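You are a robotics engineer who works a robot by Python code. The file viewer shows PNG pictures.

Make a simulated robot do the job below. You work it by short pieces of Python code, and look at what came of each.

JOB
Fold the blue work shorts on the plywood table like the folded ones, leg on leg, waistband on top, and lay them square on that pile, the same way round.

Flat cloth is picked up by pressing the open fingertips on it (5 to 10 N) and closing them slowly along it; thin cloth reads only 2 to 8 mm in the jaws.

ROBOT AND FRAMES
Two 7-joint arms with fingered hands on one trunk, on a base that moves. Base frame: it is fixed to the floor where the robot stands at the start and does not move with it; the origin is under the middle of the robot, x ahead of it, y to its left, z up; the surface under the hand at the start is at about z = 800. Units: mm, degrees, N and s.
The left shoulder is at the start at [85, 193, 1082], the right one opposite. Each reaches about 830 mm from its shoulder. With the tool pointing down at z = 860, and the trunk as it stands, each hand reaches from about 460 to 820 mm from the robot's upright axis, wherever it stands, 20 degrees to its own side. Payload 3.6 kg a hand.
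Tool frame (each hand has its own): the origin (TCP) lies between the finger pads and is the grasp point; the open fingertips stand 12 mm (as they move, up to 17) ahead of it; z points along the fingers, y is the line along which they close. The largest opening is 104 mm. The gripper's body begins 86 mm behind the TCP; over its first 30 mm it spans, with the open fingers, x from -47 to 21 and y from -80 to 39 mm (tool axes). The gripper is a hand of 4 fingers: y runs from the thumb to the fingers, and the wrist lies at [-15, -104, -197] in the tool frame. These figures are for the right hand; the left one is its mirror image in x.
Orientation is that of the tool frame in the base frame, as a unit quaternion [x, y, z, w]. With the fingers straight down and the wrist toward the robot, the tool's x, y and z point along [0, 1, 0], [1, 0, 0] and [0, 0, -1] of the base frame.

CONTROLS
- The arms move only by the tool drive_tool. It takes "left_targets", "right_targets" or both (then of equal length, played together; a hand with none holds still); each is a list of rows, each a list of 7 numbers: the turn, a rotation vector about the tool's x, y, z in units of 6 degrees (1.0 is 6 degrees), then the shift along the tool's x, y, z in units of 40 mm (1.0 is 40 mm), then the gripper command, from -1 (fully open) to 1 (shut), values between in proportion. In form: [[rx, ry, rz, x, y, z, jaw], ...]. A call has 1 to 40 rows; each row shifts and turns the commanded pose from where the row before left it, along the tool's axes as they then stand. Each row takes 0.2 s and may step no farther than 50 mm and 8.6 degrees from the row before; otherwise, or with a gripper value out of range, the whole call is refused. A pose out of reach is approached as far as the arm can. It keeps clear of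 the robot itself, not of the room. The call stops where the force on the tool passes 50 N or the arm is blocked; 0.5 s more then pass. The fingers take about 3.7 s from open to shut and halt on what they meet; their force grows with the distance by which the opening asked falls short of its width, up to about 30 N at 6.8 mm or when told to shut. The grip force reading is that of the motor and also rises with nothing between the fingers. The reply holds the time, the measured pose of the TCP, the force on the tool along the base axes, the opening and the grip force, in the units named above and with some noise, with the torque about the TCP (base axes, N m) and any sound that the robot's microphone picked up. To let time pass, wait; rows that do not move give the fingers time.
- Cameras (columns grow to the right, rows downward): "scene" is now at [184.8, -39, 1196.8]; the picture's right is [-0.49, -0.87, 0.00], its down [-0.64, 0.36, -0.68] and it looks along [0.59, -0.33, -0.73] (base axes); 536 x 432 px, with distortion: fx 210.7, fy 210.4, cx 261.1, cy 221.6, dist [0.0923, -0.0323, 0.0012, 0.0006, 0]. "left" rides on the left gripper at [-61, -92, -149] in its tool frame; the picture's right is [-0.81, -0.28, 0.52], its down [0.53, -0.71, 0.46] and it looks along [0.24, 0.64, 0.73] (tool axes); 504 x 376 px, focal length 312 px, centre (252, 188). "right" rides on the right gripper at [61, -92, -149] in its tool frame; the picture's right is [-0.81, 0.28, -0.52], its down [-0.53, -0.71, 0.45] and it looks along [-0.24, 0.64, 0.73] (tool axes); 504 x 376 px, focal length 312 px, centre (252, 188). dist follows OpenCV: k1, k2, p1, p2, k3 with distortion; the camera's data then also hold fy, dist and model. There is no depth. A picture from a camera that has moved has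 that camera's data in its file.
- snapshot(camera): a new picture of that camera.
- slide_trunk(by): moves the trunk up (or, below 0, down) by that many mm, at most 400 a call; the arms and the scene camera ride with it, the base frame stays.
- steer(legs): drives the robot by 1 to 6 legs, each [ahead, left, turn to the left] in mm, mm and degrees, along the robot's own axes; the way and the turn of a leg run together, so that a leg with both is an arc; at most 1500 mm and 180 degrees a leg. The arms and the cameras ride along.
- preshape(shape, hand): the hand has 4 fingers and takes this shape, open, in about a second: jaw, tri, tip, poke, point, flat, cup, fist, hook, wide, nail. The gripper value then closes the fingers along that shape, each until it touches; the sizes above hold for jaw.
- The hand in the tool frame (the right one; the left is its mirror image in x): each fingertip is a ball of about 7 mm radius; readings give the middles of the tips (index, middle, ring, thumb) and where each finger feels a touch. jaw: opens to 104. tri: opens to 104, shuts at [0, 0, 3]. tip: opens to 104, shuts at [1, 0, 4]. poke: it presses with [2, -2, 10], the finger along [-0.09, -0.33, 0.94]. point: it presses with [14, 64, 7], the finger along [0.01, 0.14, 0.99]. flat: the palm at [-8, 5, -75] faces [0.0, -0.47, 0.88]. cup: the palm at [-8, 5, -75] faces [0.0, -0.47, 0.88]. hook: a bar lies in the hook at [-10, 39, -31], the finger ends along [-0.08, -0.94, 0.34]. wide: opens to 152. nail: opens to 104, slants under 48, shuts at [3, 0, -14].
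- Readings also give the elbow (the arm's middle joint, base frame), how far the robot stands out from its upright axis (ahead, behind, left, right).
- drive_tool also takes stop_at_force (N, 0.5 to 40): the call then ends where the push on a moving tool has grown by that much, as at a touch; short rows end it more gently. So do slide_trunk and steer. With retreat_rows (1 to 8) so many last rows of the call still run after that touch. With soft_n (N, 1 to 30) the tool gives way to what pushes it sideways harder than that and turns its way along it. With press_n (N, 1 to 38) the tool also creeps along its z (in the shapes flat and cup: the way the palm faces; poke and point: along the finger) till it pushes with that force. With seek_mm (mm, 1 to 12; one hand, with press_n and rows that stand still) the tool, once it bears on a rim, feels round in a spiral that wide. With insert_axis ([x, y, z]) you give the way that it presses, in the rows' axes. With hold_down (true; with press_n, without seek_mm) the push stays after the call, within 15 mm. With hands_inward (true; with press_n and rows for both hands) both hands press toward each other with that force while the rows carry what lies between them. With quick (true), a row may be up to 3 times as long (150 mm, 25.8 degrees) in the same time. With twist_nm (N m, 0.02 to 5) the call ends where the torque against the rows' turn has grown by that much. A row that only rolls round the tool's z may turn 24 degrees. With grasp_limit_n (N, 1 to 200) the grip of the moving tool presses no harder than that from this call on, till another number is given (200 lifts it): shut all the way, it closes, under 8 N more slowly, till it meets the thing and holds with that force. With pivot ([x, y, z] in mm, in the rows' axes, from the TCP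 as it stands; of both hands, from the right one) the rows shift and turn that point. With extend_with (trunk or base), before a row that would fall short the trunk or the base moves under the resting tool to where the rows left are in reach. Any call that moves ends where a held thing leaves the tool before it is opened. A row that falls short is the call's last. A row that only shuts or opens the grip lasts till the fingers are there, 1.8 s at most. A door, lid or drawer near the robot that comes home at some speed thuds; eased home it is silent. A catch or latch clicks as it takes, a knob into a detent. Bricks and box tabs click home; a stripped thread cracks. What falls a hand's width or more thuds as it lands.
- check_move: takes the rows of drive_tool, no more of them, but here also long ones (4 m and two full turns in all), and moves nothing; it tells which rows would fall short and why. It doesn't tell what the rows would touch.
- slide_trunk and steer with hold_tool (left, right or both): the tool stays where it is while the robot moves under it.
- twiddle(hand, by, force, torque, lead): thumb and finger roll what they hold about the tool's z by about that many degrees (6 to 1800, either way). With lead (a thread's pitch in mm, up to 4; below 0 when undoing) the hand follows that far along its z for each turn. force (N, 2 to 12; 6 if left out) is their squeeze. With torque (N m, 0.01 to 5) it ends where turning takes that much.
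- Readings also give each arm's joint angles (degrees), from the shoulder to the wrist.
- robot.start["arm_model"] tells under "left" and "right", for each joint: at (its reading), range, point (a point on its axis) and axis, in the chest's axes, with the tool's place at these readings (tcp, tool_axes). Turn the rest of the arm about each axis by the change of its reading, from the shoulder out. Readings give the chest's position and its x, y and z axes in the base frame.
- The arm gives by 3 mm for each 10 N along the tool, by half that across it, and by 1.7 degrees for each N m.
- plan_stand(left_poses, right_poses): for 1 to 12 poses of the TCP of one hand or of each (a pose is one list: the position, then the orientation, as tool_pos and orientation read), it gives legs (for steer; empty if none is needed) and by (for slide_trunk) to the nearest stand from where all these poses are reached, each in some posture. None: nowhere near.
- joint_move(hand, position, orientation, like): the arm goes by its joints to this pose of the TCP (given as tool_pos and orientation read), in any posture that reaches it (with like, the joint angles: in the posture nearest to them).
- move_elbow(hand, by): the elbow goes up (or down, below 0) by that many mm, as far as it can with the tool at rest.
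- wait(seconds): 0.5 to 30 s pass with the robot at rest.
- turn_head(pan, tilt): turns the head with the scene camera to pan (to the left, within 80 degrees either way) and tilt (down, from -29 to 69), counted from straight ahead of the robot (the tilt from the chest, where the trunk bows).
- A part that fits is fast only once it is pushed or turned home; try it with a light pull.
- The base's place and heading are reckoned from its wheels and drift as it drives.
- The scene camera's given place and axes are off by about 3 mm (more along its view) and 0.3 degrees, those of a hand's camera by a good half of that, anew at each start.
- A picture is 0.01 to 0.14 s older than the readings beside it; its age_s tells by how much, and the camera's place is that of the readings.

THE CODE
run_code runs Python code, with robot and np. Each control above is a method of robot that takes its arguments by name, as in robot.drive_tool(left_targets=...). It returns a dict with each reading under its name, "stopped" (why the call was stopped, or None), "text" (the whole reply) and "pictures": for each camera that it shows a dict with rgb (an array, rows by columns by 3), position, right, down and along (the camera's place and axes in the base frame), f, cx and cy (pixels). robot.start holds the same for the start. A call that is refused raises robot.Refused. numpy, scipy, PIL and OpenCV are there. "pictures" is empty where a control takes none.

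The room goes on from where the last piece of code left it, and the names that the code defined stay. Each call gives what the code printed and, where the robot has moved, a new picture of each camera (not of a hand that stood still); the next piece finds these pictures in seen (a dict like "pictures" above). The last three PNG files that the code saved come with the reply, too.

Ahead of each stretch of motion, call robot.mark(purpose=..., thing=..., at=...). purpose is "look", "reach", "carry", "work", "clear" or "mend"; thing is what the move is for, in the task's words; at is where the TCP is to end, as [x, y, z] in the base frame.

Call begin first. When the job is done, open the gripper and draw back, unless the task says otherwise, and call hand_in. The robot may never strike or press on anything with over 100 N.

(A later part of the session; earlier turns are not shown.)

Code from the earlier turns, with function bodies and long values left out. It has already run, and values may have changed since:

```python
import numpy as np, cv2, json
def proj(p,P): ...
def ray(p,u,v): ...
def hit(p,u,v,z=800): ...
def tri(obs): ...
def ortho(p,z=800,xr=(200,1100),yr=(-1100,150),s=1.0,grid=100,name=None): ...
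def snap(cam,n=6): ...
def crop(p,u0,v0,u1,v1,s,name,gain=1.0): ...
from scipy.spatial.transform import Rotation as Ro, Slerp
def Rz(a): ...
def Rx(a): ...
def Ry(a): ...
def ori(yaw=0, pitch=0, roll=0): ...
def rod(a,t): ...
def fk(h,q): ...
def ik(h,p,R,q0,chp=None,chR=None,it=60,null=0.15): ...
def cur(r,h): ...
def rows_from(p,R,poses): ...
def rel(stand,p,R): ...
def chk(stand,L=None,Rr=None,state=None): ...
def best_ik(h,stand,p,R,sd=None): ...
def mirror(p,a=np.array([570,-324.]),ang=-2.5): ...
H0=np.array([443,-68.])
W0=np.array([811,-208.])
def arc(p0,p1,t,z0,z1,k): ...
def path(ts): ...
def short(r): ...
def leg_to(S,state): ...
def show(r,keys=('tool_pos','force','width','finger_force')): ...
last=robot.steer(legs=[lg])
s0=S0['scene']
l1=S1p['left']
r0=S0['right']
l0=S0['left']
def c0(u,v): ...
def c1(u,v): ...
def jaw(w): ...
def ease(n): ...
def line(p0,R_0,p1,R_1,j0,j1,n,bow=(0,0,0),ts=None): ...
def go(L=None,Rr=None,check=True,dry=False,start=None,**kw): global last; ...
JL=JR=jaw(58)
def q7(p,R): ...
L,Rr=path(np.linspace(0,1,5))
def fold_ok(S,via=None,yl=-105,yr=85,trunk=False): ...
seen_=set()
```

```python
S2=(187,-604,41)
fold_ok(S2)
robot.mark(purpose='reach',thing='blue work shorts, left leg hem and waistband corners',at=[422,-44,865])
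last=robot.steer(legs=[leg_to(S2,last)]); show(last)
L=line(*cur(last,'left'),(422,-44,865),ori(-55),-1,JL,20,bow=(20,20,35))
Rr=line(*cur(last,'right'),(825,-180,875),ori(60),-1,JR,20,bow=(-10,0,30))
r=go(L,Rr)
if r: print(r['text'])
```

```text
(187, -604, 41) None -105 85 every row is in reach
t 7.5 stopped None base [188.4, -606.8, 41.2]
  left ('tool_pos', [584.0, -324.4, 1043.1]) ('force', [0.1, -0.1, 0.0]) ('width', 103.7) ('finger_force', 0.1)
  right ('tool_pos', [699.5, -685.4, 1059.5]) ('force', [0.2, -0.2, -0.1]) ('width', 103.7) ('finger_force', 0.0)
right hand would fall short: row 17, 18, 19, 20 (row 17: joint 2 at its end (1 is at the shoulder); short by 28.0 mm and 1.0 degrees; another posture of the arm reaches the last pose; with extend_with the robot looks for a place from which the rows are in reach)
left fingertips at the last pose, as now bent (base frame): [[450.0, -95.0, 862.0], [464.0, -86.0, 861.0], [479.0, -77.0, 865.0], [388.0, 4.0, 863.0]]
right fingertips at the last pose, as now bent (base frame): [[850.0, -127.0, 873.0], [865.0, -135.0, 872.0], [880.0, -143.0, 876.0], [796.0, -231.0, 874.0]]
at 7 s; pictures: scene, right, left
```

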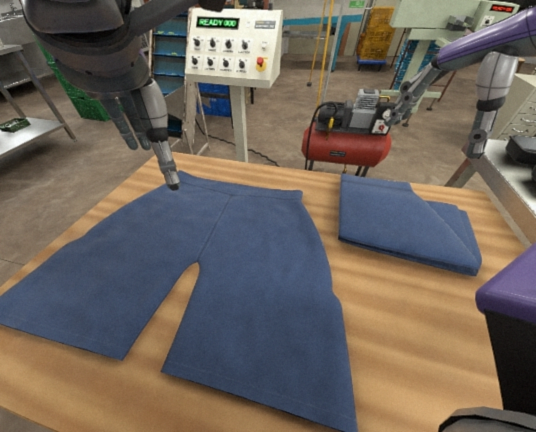

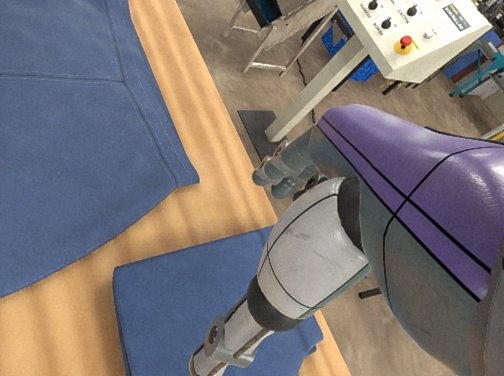

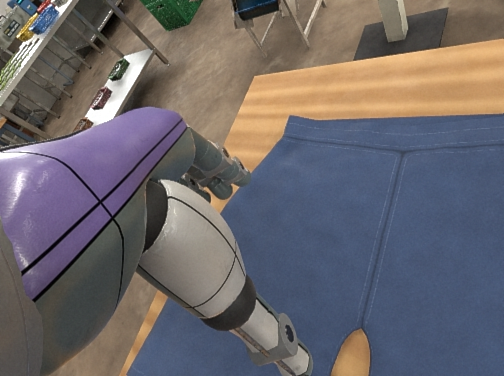

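```python
def test(bow,n=20,yl=-105,yr=85):
    L=line(*cur(last,'left'),(422,-44,865),ori(-55),-1,JL,n,bow=(20,20,35))
    Rr=line(*cur(last,'right'),(825,-180,875),ori(60),-1,JR,n,bow=bow)
    ts=np.linspace(0,1,40-n-1)
    L+=[((422,-44,808),ori(-55),0)]+[(arc(H0,mirror(H0),t,810,830,.88),ori(-55+(yl+55)*t),0) for t in ts]
    Rr+=[((825,-180,808),ori(60),0)]+[(arc(W0,mirror(W0),t,810,830,.8),ori(60+(yr-60)*t),0) for t in ts]
    c=robot.check_move(left_targets=rows_from(*cur(last,'left'),L),right_targets=rows_from(*cur(last,'right'),Rr))
    print(bow,n,short(c)[:330])
for bow in [(0,0,0),(60,-60,0),(60,-60,-60),(0,0,-70),(100,-120,-30),(0,0,100),(-60,40,0),(90,-50,60)]:
    for n in (16,22): test(bow,n)
```

```text
(0, 0, 0) 16 left hand would fall short: row 36 (row 36: the arm would meet the other arm; short by 15.0 mm and 1.0 degrees; another posture of the arm reaches the last pose; with extend_with the robot looks for a place from which the rows are in reach) | right hand would fall short: row 13, 14, 15, 16, 17, 18, 19, 20, 21, 22, 23 (row 13: jo
(0, 0, 0) 22 left hand would fall short: row 37 (row 37: the arm would meet the other arm; short by 13.0 mm and 1.0 degrees; another posture of the arm reaches the last pose; with extend_with the robot looks for a place from which the rows are in reach) | right hand would fall short: row 18, 19, 20, 21, 22, 23, 24, 25, 26, 27, 28 (row 18: jo
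(60, -60, 0) 16 left hand would fall short: row 36 (row 36: the arm would meet the other arm; short by 15.0 mm and 1.0 degrees; another posture of the arm reaches the last pose; with extend_with the robot looks for a place from which the rows are in reach) | right hand would fall short: row 14, 15, 16, 17, 18, 19, 20, 21, 22, 23 (row 14: joint 
(60, -60, 0) 22 left hand would fall short: row 37 (row 37: the arm would meet the other arm; short by 14.0 mm and 1.0 degrees; another posture of the arm reaches the last pose; with extend_with the robot looks for a place from which the rows are in reach) | right hand would fall short: row 19, 20, 21, 22, 23, 24, 25, 26, 27, 28 (row 19: joint 
(60, -60, -60) 16 left hand would fall short: row 36 (row 36: the arm would meet the other arm; short by 15.0 mm and 1.0 degrees; another posture of the arm reaches the last pose; with extend_with the robot looks for a place from which the rows are in reach) | right hand would fall short: row 14, 15, 16, 17, 18, 19, 20, 21, 22, 23 (row 14: joint 
(60, -60, -60) 22 left hand would fall short: row 37 (row 37: the arm would meet the other arm; short by 14.0 mm and 1.0 degrees; another posture of the arm reaches the last pose; with extend_with the robot looks for a place from which the rows are in reach) | right hand would fall short: row 19, 20, 21, 22, 23, 24, 25, 26, 27, 28 (row 19: joint 
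(0, 0, -70) 16 left hand would fall short: row 36 (row 36: the arm would meet the other arm; short by 13.0 mm and 1.0 degrees; another posture of the arm reaches the last pose; with extend_with the robot looks for a place from which the rows are in reach) | right hand would fall short: row 13, 14, 15, 16, 17, 18, 19, 20, 21, 22, 23 (row 13: jo
(0, 0, -70) 22 left hand would fall short: row 37 (row 37: the arm would meet the other arm; short by 13.0 mm and 1.0 degrees; another posture of the arm reaches the last pose; with extend_with the robot looks for a place from which the rows are in reach) | right hand would fall short: row 18, 19, 20, 21, 22, 23, 24, 25, 26, 27, 28 (row 18: jo
(100, -120, -30) 16 left hand would fall short: row 36 (row 36: the arm would meet the other arm; short by 16.0 mm and 1.0 degrees; another posture of the arm reaches the last pose; with extend_with the robot looks for a place from which the rows are in reach) | right hand would fall short: row 14, 15, 16, 17, 18, 19, 20, 21, 22, 23 (row 14: joint 
(100, -120, -30) 22 left hand would fall short: row 37 (row 37: the arm would meet the other arm; short by 13.0 mm and 1.0 degrees; another posture of the arm reaches the last pose; with extend_with the robot looks for a place from which the rows are in reach) | right hand would fall short: row 19, 20, 21, 22, 23, 24, 25, 26, 27, 28 (row 19: joint 
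(0, 0, 100) 16 left hand would fall short: row 36 (row 36: the arm would meet the other arm; short by 16.0 mm and 1.0 degrees; another posture of the arm reaches the last pose; with extend_with the robot looks for a place from which the rows are in reach) | right hand would fall short: row 13, 14, 15, 16, 17, 18, 19, 20, 21, 22, 23 (row 13: jo
(0, 0, 100) 22 left hand would fall short: row 37 (row 37: the arm would meet the other arm; short by 13.0 mm and 1.0 degrees; another posture of the arm reaches the last pose; with extend_with the robot looks for a place from which the rows are in reach) | right hand would fall short: row 18, 19, 20, 21, 22, 23, 24, 25, 26, 27, 28 (row 18: jo
(-60, 40, 0) 16 left hand would fall short: row 36 (row 36: the arm would meet the other arm; short by 16.0 mm and 1.0 degrees; another posture of the arm reaches the last pose; with extend_with the robot looks for a place from which the rows are in reach) | right hand would fall short: row 13, 14, 15, 16, 17, 18, 19, 20, 21, 22, 23 (row 13: jo
(-60, 40, 0) 22 left hand would fall short: row 37 (row 37: the arm would meet the other arm; short by 13.0 mm and 1.0 degrees; another posture of the arm reaches the last pose; with extend_with the robot looks for a place from which the rows are in reach) | right hand would fall short: row 17, 18, 19, 20, 21, 22, 23, 24, 25, 26, 27, 28 (row 17
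(90, -50, 60) 16 left hand would fall short: row 36 (row 36: the arm would meet the other arm; short by 16.0 mm and 1.0 degrees; another posture of the arm reaches the last pose; with extend_with the robot looks for a place from which the rows are in reach) | right hand would fall short: row 14, 15, 16, 17, 18, 19, 20, 21, 22, 23 (row 14: joint 
(90, -50, 60) 22 left hand would fall short: row 37 (row 37: the arm would meet the other arm; short by 13.0 mm and 1.0 degrees; another posture of the arm reaches the last pose; with extend_with the robot looks for a place from which the rows are in reach) | right hand would fall short: row 18, 19, 20, 21, 22, 23, 24, 25, 26, 27, 28 (row 18: jo
at 7 s; pictures: scene
```

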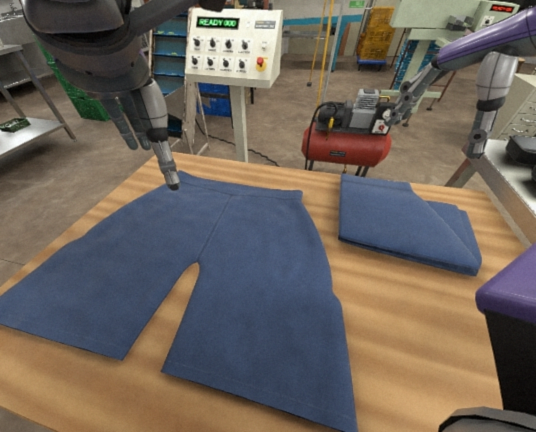

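```python
b=last['robot x, y, heading']
q,e,m,pts=ik('right',*rel(b,(815,-195,915),ori(60)),[105,25,-57,50,65,-62,-5]);print(np.round(q),e,m,np.round(pts[3]))
robot.mark(purpose='reach',thing='blue work shorts, left leg hem corner',at=[422,-44,865])
L=line(*cur(last,'left'),(422,-44,865),ori(-55),-1,JL,18,bow=(20,20,35))
r=go(L,None)
robot.mark(purpose='reach',thing='blue work shorts, left waistband corner',at=[815,-195,915])
last=robot.joint_move(hand='right',position=[815,-195,915],orientation=q7((0,0,0),ori(60))[3:],like=[float(x) for x in q]);print(last['text'])
```

```text
[115.  18. -61.  51.  61. -68.  10.] 3.187028736276912e-13 40.56980706997592 [ 389. -262. 1051.]
t 11.4 stopped None base [188.6, -606.9, 41.2]
  left ('tool_pos', [421.9, -44.3, 864.6]) ('force', [-0.1, -0.1, 0.0]) ('width', 58.4) ('finger_force', 0.1)
  right ('tool_pos', [699.3, -685.4, 1059.8]) ('force', [0.0, 0.4, 0.0]) ('width', 103.7) ('finger_force', 0.1)
t: 15.6
left_tool_pos: [421.6, -44.3, 865.0]
left_orientation: [0.953, 0.302, 0.001, 0.002]
left_force: [-0.2, -0.2, 0.0]
left_moment: [0.02, -0.04, 0.02]
left_width: 58.4
left_finger_force: 0.0
left_shape: jaw
left_fingertips: [[-6.2, 35.6, 4.0], [10.5, 36.9, 3.7], [26.8, 37.1, -0.3], [0.3, -37.3, 3.2]]
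left_joint angles: [111.2, 54.1, -73.2, 72.5, 117.6, -86.7, -78.8]
left_elbow: [123.0, -94.0, 1046.0]
right_tool_pos: [814.8, -194.6, 914.9]
right_orientation: [0.26, 0.966, 0.002, -0.001]
right_force: [0.0, 0.1, 0.0]
right_moment: [0.0, 0.0, 0.01]
right_width: 103.7
right_finger_force: 0.2
right_shape: jaw
right_fingertips: [[6.4, 58.7, 2.7], [-10.8, 58.8, 4.2], [-27.9, 58.5, 0.0], [0.1, -59.3, 2.0]]
right_joint angles: [115.6, 18.2, -62.9, 52.0, 61.7, -67.4, 11.0]
right_elbow: [656.0, -550.0, 1052.0]
trunk travel left (down, up): [-312.0, 224.0]
robot x, y, heading: [188.6, -606.9, 41.2]
stands out: [820.0, 280.0, 500.0, 340.0]
chest position: [240.1, -560.8, 1092.8]
chest axes: [[0.6269, 0.5476, -0.5542], [-0.6579, 0.7531, 0.0], [0.4174, 0.3646, 0.8324]]
head pan, tilt: [-29.4, 47.1]
at 16 s; pictures: scene, right, left
```

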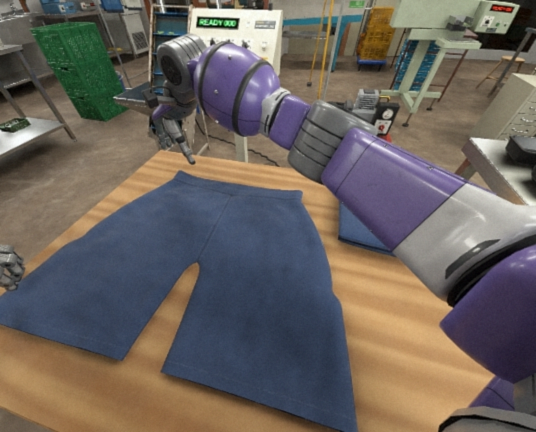

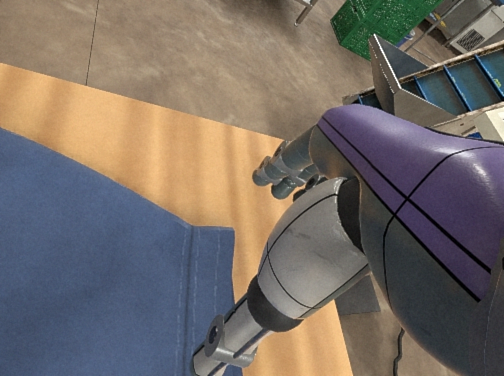

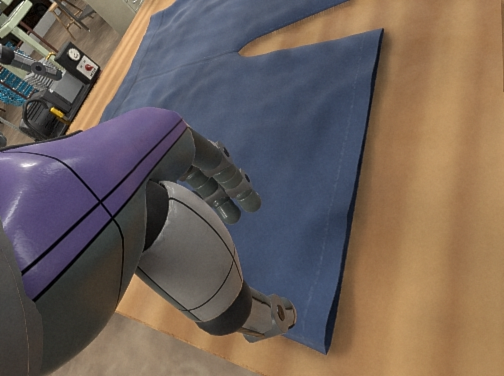

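```python
S2p={c:snap(c) for c in ['scene','left','right']}
l2=S2p['left'];r2=S2p['right'];s2=S2p['scene']
crop(l2,220,0,440,376,4,'a.png',1.6)
ortho(l2,z=806,xr=(330,620),yr=(-380,50),s=2.5,grid=50,name='b.png')
ortho(r2,z=810,xr=(700,950),yr=(-320,-50),s=3,grid=50,name='c.png')
print(tri([(s0,188.3,300),(l1,134,365),(l2,326.5,353)]))
print(tri([(r0,161.5,5.7),(l0,300.7,84),(l1,284.5,105),(r2,233.5,227)]))
def test(yl=-105,yr=85,H1=None,W1=None):
    H1=mirror(H0) if H1 is None else H1; W1=mirror(W0) if W1 is None else W1
    ts=np.linspace(0,1,30)
    L=[((422,-44,835),ori(-55),0)]*2+[((422,-44,808),ori(-55),0)]+[(arc(H0,H1,t,810,830,.88),ori(-55+(yl+55)*t),0) for t in ts]
    Rr=[((820,-187,880),ori(60),0),((825,-180,845),ori(60),0),((825,-180,808),ori(60),0)]+[(arc(W0,W1,t,810,830,.8),ori(60+(yr-60)*t),0) for t in ts]
    c=robot.check_move(left_targets=rows_from(*cur(last,'left'),L),right_targets=rows_from(*cur(last,'right'),Rr))
    print(yl,yr,short(c)[:400])
test();test(-90);test(-75);test(-105,100);test(-105,85,np.array([421,-610.]),np.array([800,-500.]))
```

```text
(array([390.38280305,  -1.80324595, 812.90622736]), [array([-0.6,  0.6]), array([-0.2, -0.7]), array([ 1. , -3.2])])
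(array([ 864.7223238 , -142.32691261,  820.65686583]), [array([-0.1, -0.2]), array([0.3, 0. ]), array([0.2, 0. ]), array([ 0.2, -0.5])])
-105 85 every row is in reach
-90 85 every row is in reach
-75 85 every row is in reach
-105 100 every row is in reach
-105 85 every row is in reach
at 16 s; pictures: scene, a.png, b.png, c.png
```

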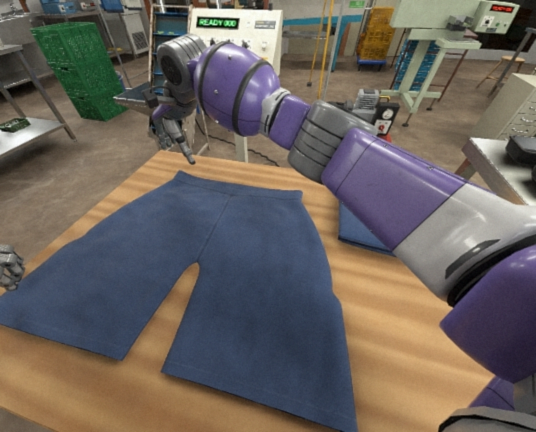

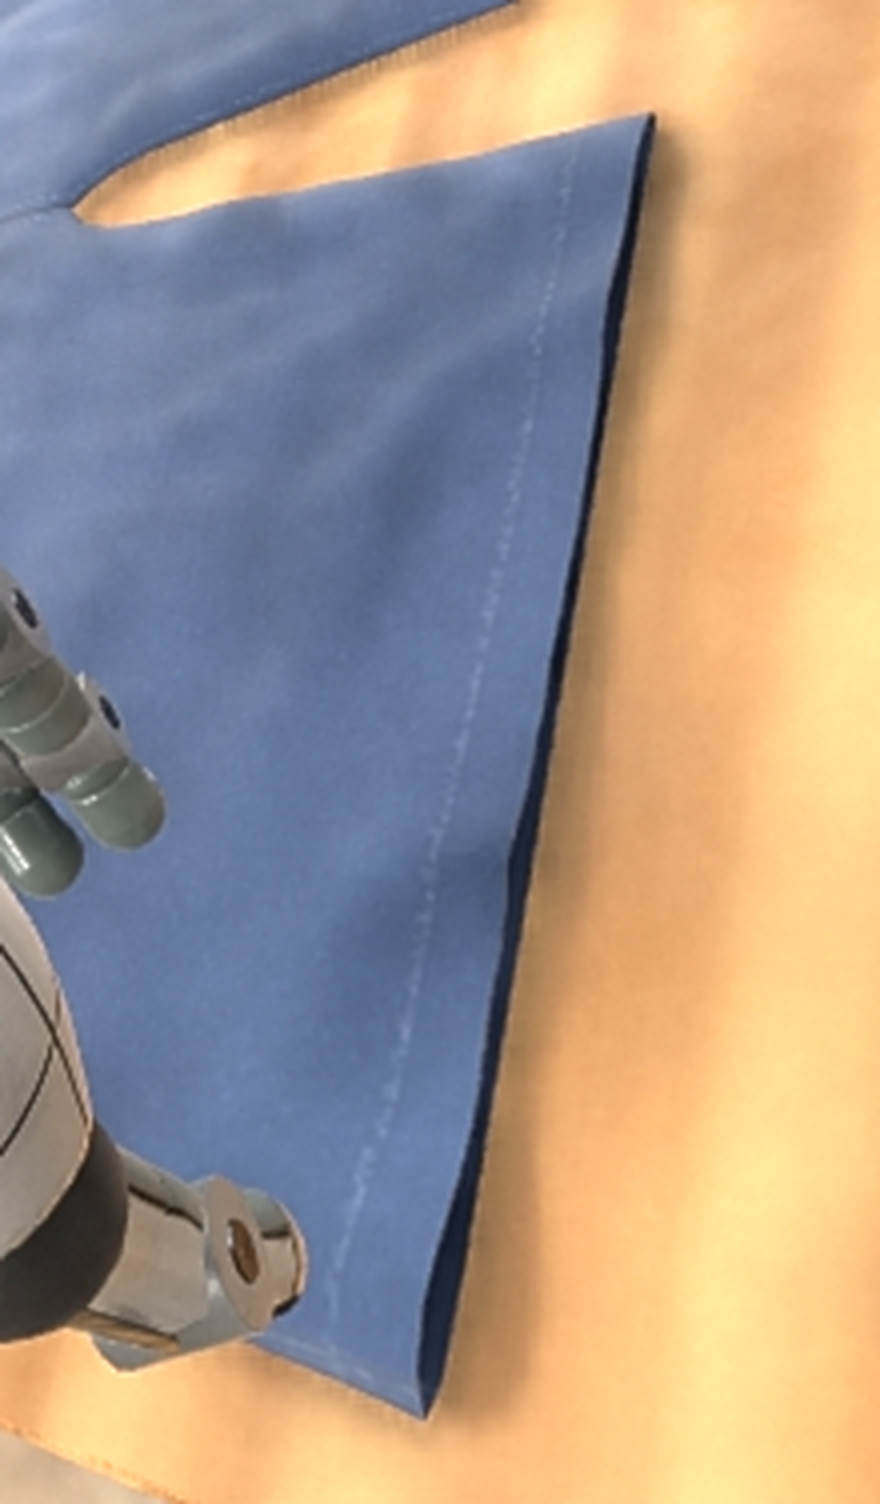

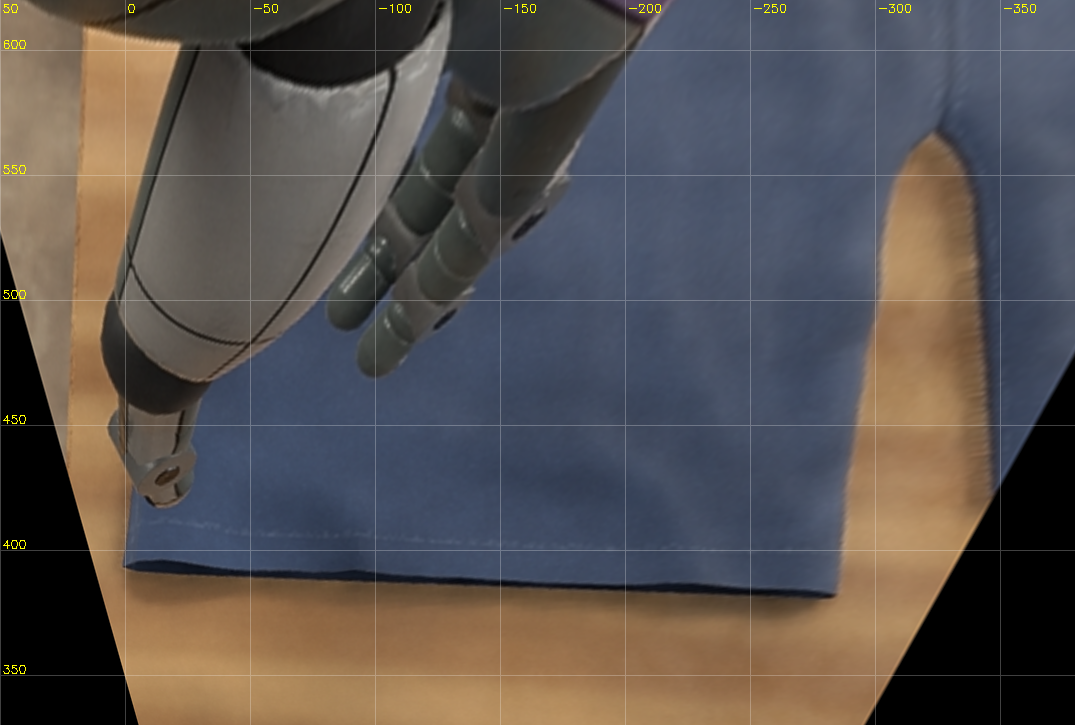

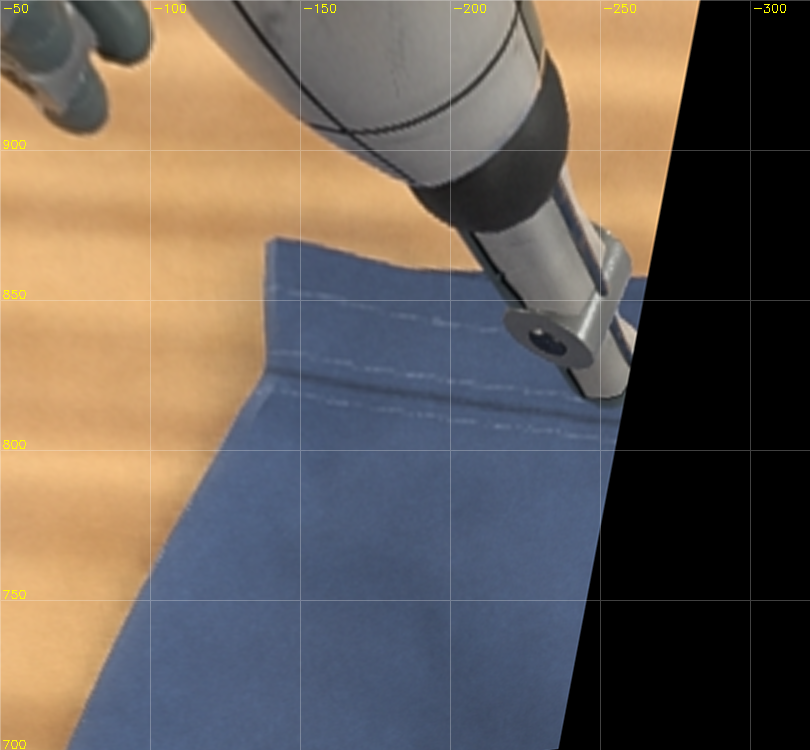

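```python
robot.mark(purpose='reach',thing='blue work shorts, left leg hem and waistband corners',at=[422,-44,812])
L=line(*cur(last,'left'),(422,-44,826),ori(-55),JL,JL,9)
Rr=line(*cur(last,'right'),(825,-180,830),ori(60),-0.8,JR,9,bow=(3,4,5))
Rr=[(p,R,JR) for p,R,j in Rr]
r=go(L,Rr)
last=robot.drive_tool(left_targets=[[0,0,0,0,0,0,JL]]*10,right_targets=[[0,0,0,0,0,0,JR]]*10,press_n=7);print(last['text'])
```

```text
t 17.7 stopped None base [188.6, -606.9, 41.2]
  left ('tool_pos', [421.8, -44.3, 825.8]) ('force', [-0.1, -0.2, -0.1]) ('width', 58.4) ('finger_force', 0.1)
  right ('tool_pos', [825.4, -181.0, 830.2]) ('force', [-0.1, 0.1, -0.1]) ('width', 57.4) ('finger_force', 0.1)
t: 20.0
left_tool_pos: [422.4, -44.0, 813.1]
left_orientation: [0.954, 0.301, 0.004, 0.0]
left_force: [-1.1, 0.0, 6.4]
left_mean force: [-0.75, -0.23, 3.6]
left_moment: [-0.12, -0.15, -0.01]
left_width: 56.6
left_finger_force: 0.0
left_shape: jaw
left_fingertips: [[-6.2, 35.6, 4.0], [10.7, 36.6, 4.1], [26.8, 37.1, -0.3], [-0.7, -36.7, 1.8]]
left_joint angles: [105.3, 52.9, -73.0, 70.6, 115.7, -82.3, -83.1]
left_elbow: [125.0, -97.0, 1023.0]
right_tool_pos: [825.6, -179.9, 813.7]
right_orientation: [0.259, 0.966, 0.003, 0.002]
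right_force: [-0.1, -1.8, 7.4]
right_mean force: [-0.07, -0.44, 2.36]
right_moment: [0.16, -0.08, 0.02]
right_width: 57.1
right_finger_force: 0.1
right_shape: jaw
right_fingertips: [[6.1, 34.1, 4.5], [-11.2, 35.1, 3.0], [-26.8, 37.3, 0.9], [0.2, -38.2, 3.0]]
right_joint angles: [108.3, 11.5, -62.4, 37.6, 59.3, -54.9, 3.6]
right_elbow: [632.0, -523.0, 1012.0]
left joints allow a turn about the tool's z of: [100.0, -230.0]
right joints allow a turn about the tool's z of: [50.0, -10.0]
trunk travel left (down, up): [-312.0, 224.0]
robot x, y, heading: [188.6, -606.9, 41.2]
stands out: [830.0, 280.0, 500.0, 300.0]
chest position: [239.2, -561.7, 1092.9]
chest axes: [[0.6274, 0.5481, -0.5531], [-0.6579, 0.7531, 0.0001], [0.4166, 0.3638, 0.8331]]
head pan, tilt: [-29.4, 47.1]
at 20 s; pictures: scene, right, left
```

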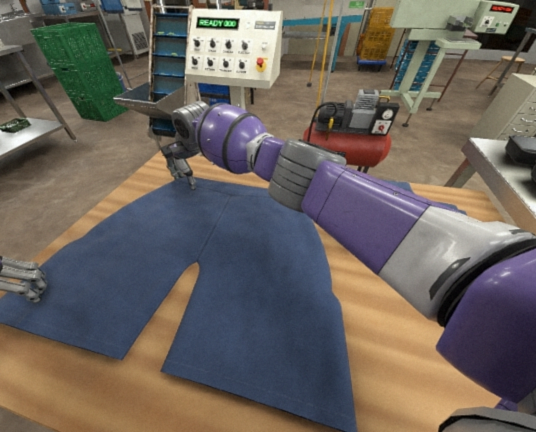

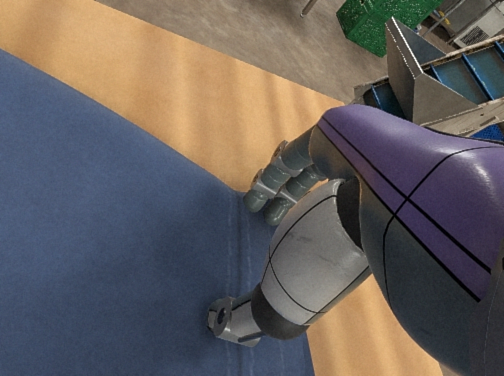

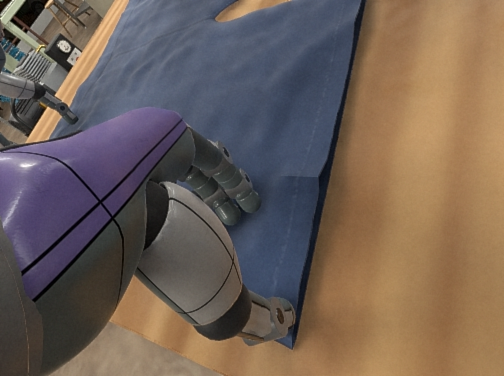

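```python
robot.mark(purpose='work',thing='pinch the left leg hem and waistband corners of the shorts',at=[436,-64,813])
n=14
js=np.linspace(JL,1,n+1)[1:]
Lr=[[0,0,0,0,(24/40/12 if i<12 else 0),0,float(j)] for i,j in enumerate(js)]+[[0,0,0,0,0,0,1]]*3
Rrr=[[0,0,0,0,(-24/40/12 if i<12 else 0),0,float(j)] for i,j in enumerate(js)]+[[0,0,0,0,0,0,1]]*3
last=robot.drive_tool(left_targets=Lr,right_targets=Rrr,press_n=7);print(last['text'])
crop(last['pictures']['left'],150,130,400,376,4,'a.png',1.6);crop(last['pictures']['right'],130,130,380,376,4,'b.png',1.6)
```

```text
t: 23.9
left_tool_pos: [436.1, -63.4, 813.2]
left_orientation: [0.954, 0.298, 0.002, 0.0]
left_force: [0.3, 1.1, 6.9]
left_mean force: [-1.23, 0.79, 7.94]
left_moment: [-0.1, -0.05, 0.02]
left_width: 5.5
left_finger_force: 30.2
left_shape: jaw
left_fingertips: [[-4.0, 10.7, 3.9], [10.9, 9.3, 2.2], [26.9, 4.9, -0.2], [-0.3, -3.6, 0.2]]
left_joint angles: [104.8, 52.0, -72.8, 74.0, 114.7, -80.7, -79.5]
left_elbow: [130.0, -97.0, 1021.0]
right_tool_pos: [813.0, -200.3, 813.2]
right_orientation: [0.258, 0.966, 0.003, 0.001]
right_force: [-0.5, 0.8, 8.1]
right_mean force: [-0.31, 1.62, 7.68]
right_moment: [0.07, -0.04, 0.05]
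right_width: 12.1
right_finger_force: 30.3
right_shape: jaw
right_fingertips: [[1.1, 14.7, 3.3], [-11.1, 12.9, 3.2], [-26.7, 10.3, 0.8], [1.4, 0.0, -1.9]]
right_joint angles: [105.0, 18.8, -62.8, 52.6, 56.6, -58.2, 11.1]
right_elbow: [649.0, -560.0, 997.0]
left joints allow a turn about the tool's z of: [100.0, -220.0]
right joints allow a turn about the tool's z of: [70.0, -30.0]
trunk travel left (down, up): [-312.0, 224.0]
robot x, y, heading: [188.7, -606.9, 41.2]
stands out: [790.0, 280.0, 490.0, 340.0]
chest position: [239.3, -561.5, 1092.9]
chest axes: [[0.6274, 0.548, -0.5533], [-0.6578, 0.7532, 0.0], [0.4167, 0.364, 0.833]]
head pan, tilt: [-29.4, 47.1]
Traceback (most recent call last):
  File "code19", line 8, in <module>
    crop(last['pictures']['left'],150,130,400,376,4,'a.png',1.6);crop(last['pictures']['right'],130,130,380,376,4,'b.png',1.6)
         ~~~~~~~~~~~~~~~~^^^^^^^^
KeyError: 'left'
at 24 s; pictures: scene, right, left
```

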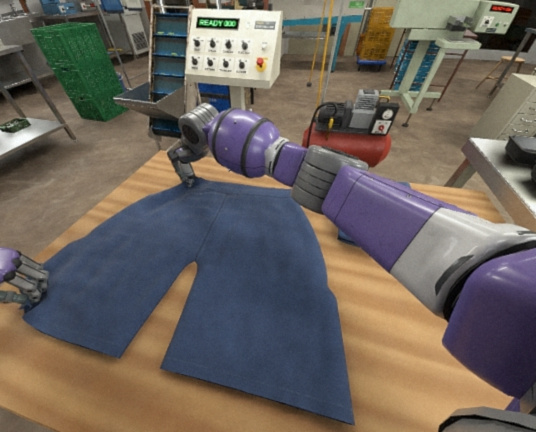

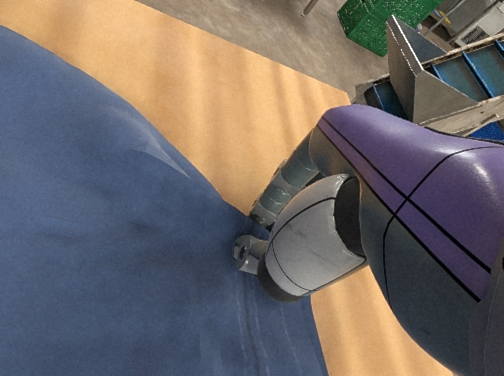

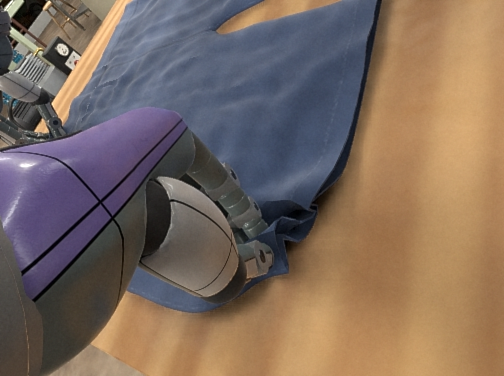

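```python
def snaps(): return {c:snap(c,4) for c in ['scene','left','right']}
A=snaps()
crop(A['left'],100,130,400,376,4,'a.png',1.7);crop(A['right'],80,100,380,376,4,'b.png',1.7)
ortho(A['scene'],z=804,name='o1.png',xr=(250,1050),yr=(-800,100),s=1.3)
```

```text
at 24 s; pictures: a.png, b.png, o1.png
```

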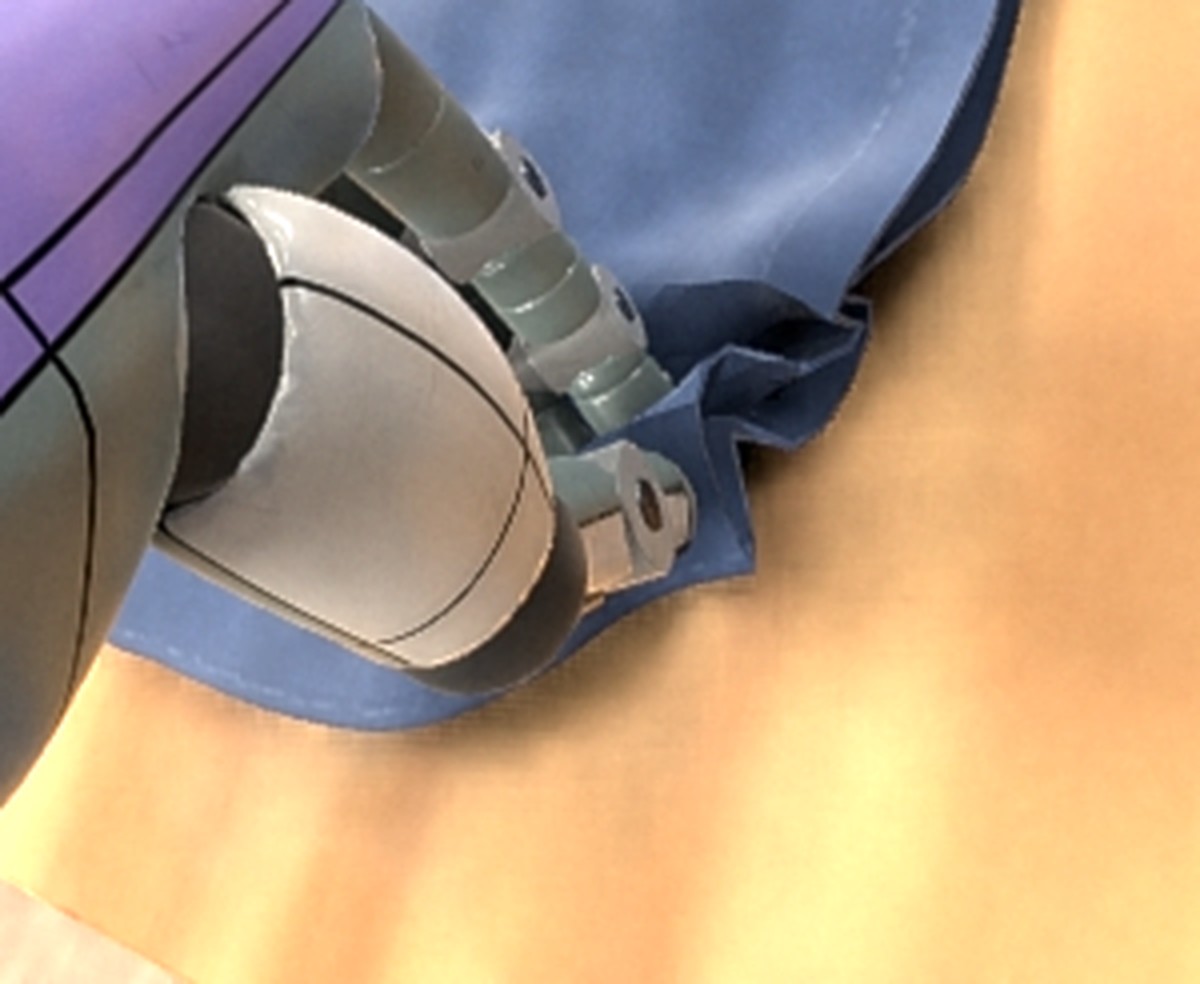

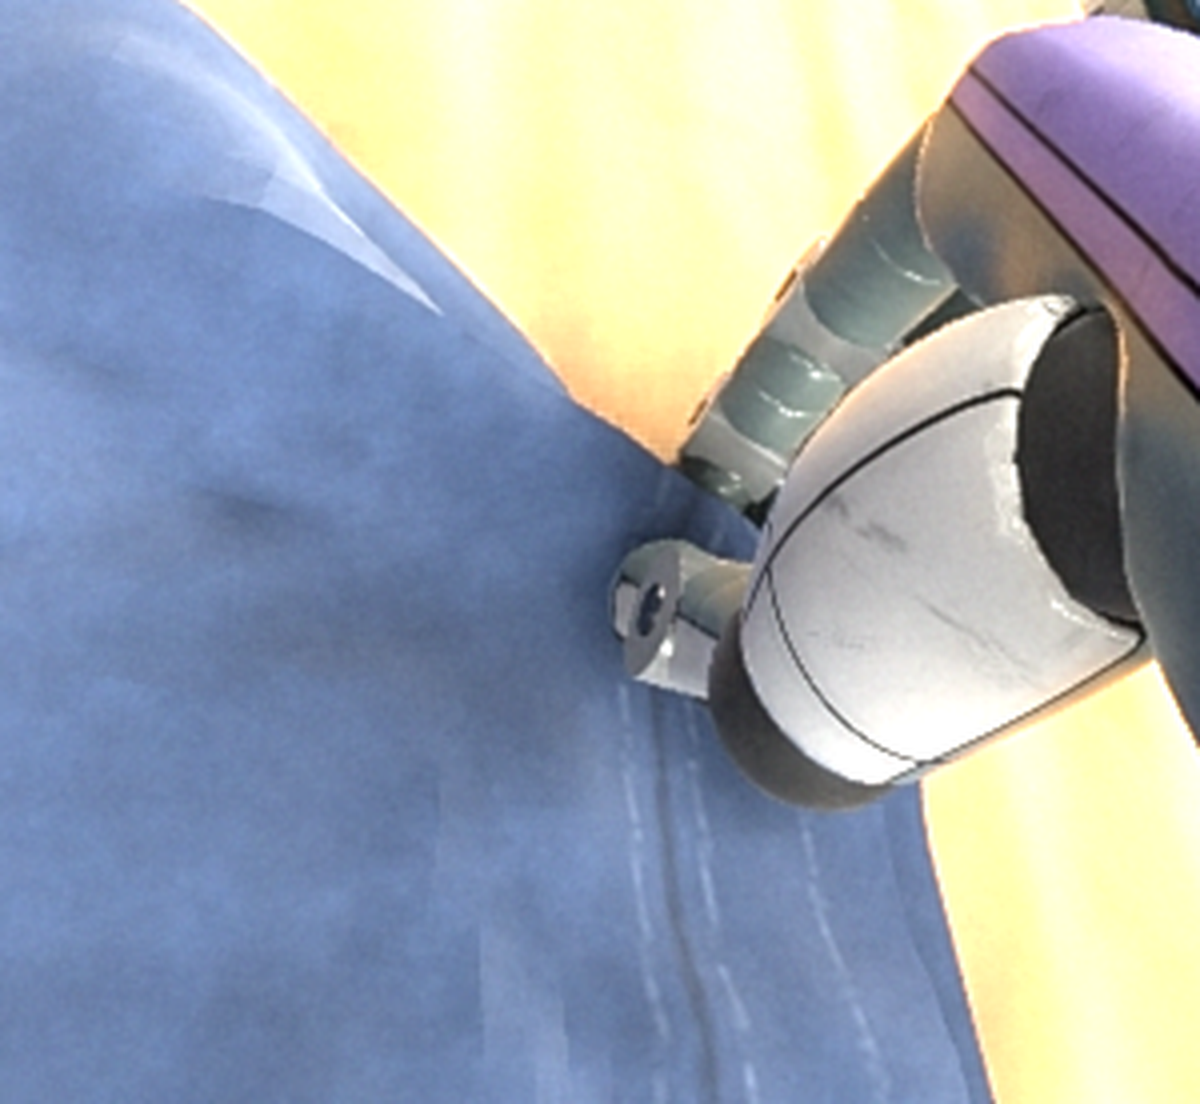

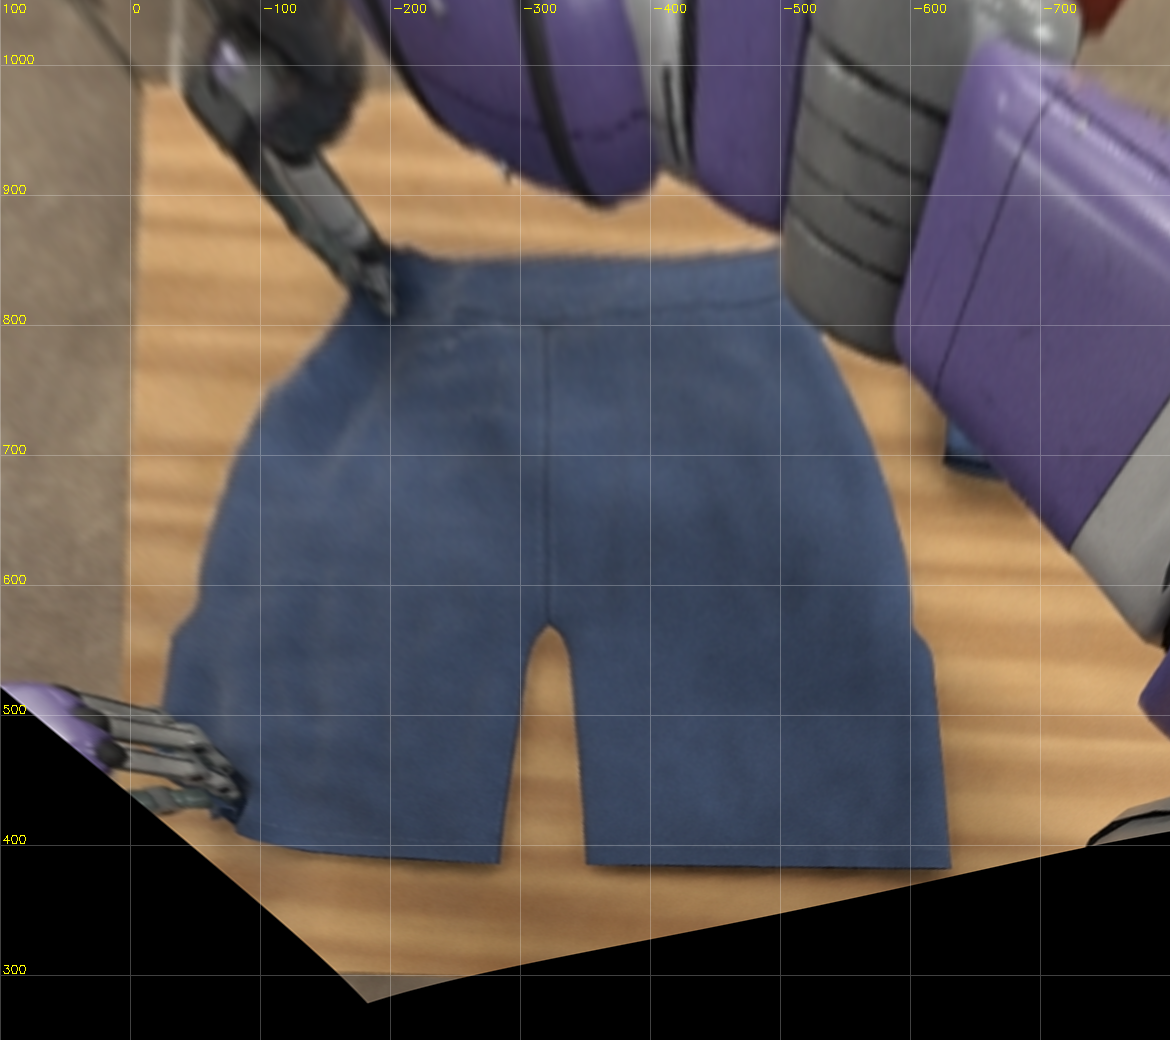

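```python
H0=np.array(last['left_tool_pos'][:2]);W0=np.array(last['right_tool_pos'][:2])
H1=np.array([428,-572.]);W1=np.array([810,-446.])
def foldpose(t):
    return (arc(H0,H1,t,813,835,.9),ori(-55-50*t),1),(arc(W0,W1,t,813,835,.82),ori(60+35*t),1)
robot.mark(purpose='work',thing='fold the left leg of the shorts onto the right leg',at=[428,-572,835])
ts=0.64*ease(22)
r=go([foldpose(t)[0] for t in ts],[foldpose(t)[1] for t in ts])
```

```text
t 28.8 stopped None base [188.6, -606.9, 41.2]
  left ('tool_pos', [432.1, -426.7, 1029.6]) ('force', [0.1, 0.1, -0.7]) ('width', 1.4) ('finger_force', 30.0)
  right ('tool_pos', [811.6, -375.8, 914.9]) ('force', [-0.3, 0.3, -0.7]) ('width', 10.4) ('finger_force', 30.6)
at 29 s; pictures: scene, right, left
```

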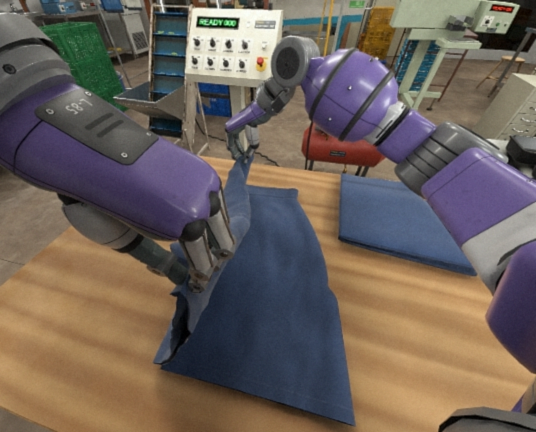

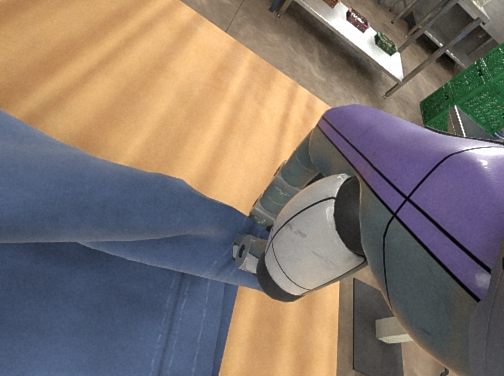

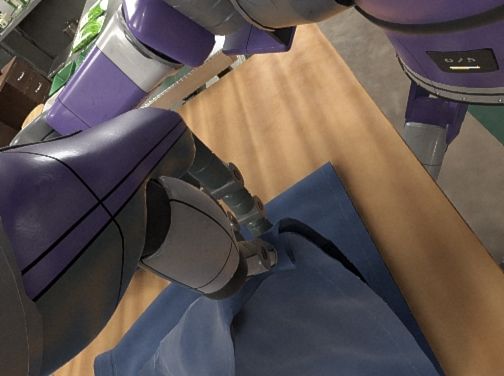

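```python
A=snaps()
crop(A['scene'],120,120,380,432,4,'a.png',1.7);crop(A['left'],60,150,460,376,3,'b.png',1.7);crop(A['right'],0,80,380,376,3,'c.png',1.5)
print(last['text'])
```

```text
t: 28.8
left_tool_pos: [432.1, -426.7, 1029.6]
left_orientation: [1.0, 0.026, -0.003, 0.002]
left_force: [0.1, 0.1, -0.7]
left_moment: [0.0, -0.04, 0.02]
left_width: 1.4
left_finger_force: 30.0
left_shape: jaw
left_fingertips: [[-6.8, 11.5, 5.7], [12.4, 7.6, 3.6], [28.4, 3.1, 0.6], [-2.1, -3.9, 0.8]]
left_joint angles: [129.4, 28.2, -67.1, 118.3, 127.8, -78.5, -32.4]
left_elbow: [259.0, -124.0, 1121.0]
right_tool_pos: [811.6, -375.8, 914.9]
right_orientation: [0.065, 0.998, -0.005, -0.003]
right_force: [-0.3, 0.3, -0.7]
right_moment: [0.0, 0.02, 0.02]
right_width: 10.4
right_finger_force: 30.6
right_shape: jaw
right_fingertips: [[1.2, 14.7, 4.2], [-12.8, 11.6, 3.0], [-27.3, 8.6, 0.4], [2.2, -0.1, -1.5]]
right_joint angles: [103.1, 49.3, -51.2, 83.7, 82.4, -75.2, -14.0]
right_elbow: [686.0, -722.0, 1020.0]
left joints allow a turn about the tool's z of: [120.0, -60.0]
right joints allow a turn about the tool's z of: [170.0, -60.0]
trunk travel left (down, up): [-312.0, 224.0]
robot x, y, heading: [188.6, -606.9, 41.2]
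stands out: [680.0, 280.0, 380.0, 490.0]
chest position: [240.2, -560.6, 1091.9]
chest axes: [[0.6265, 0.5473, -0.5549], [-0.6579, 0.7531, -0.0001], [0.4178, 0.3651, 0.8319]]
head pan, tilt: [-29.4, 47.1]
at 30 s; pictures: a.png, b.png, c.png
```

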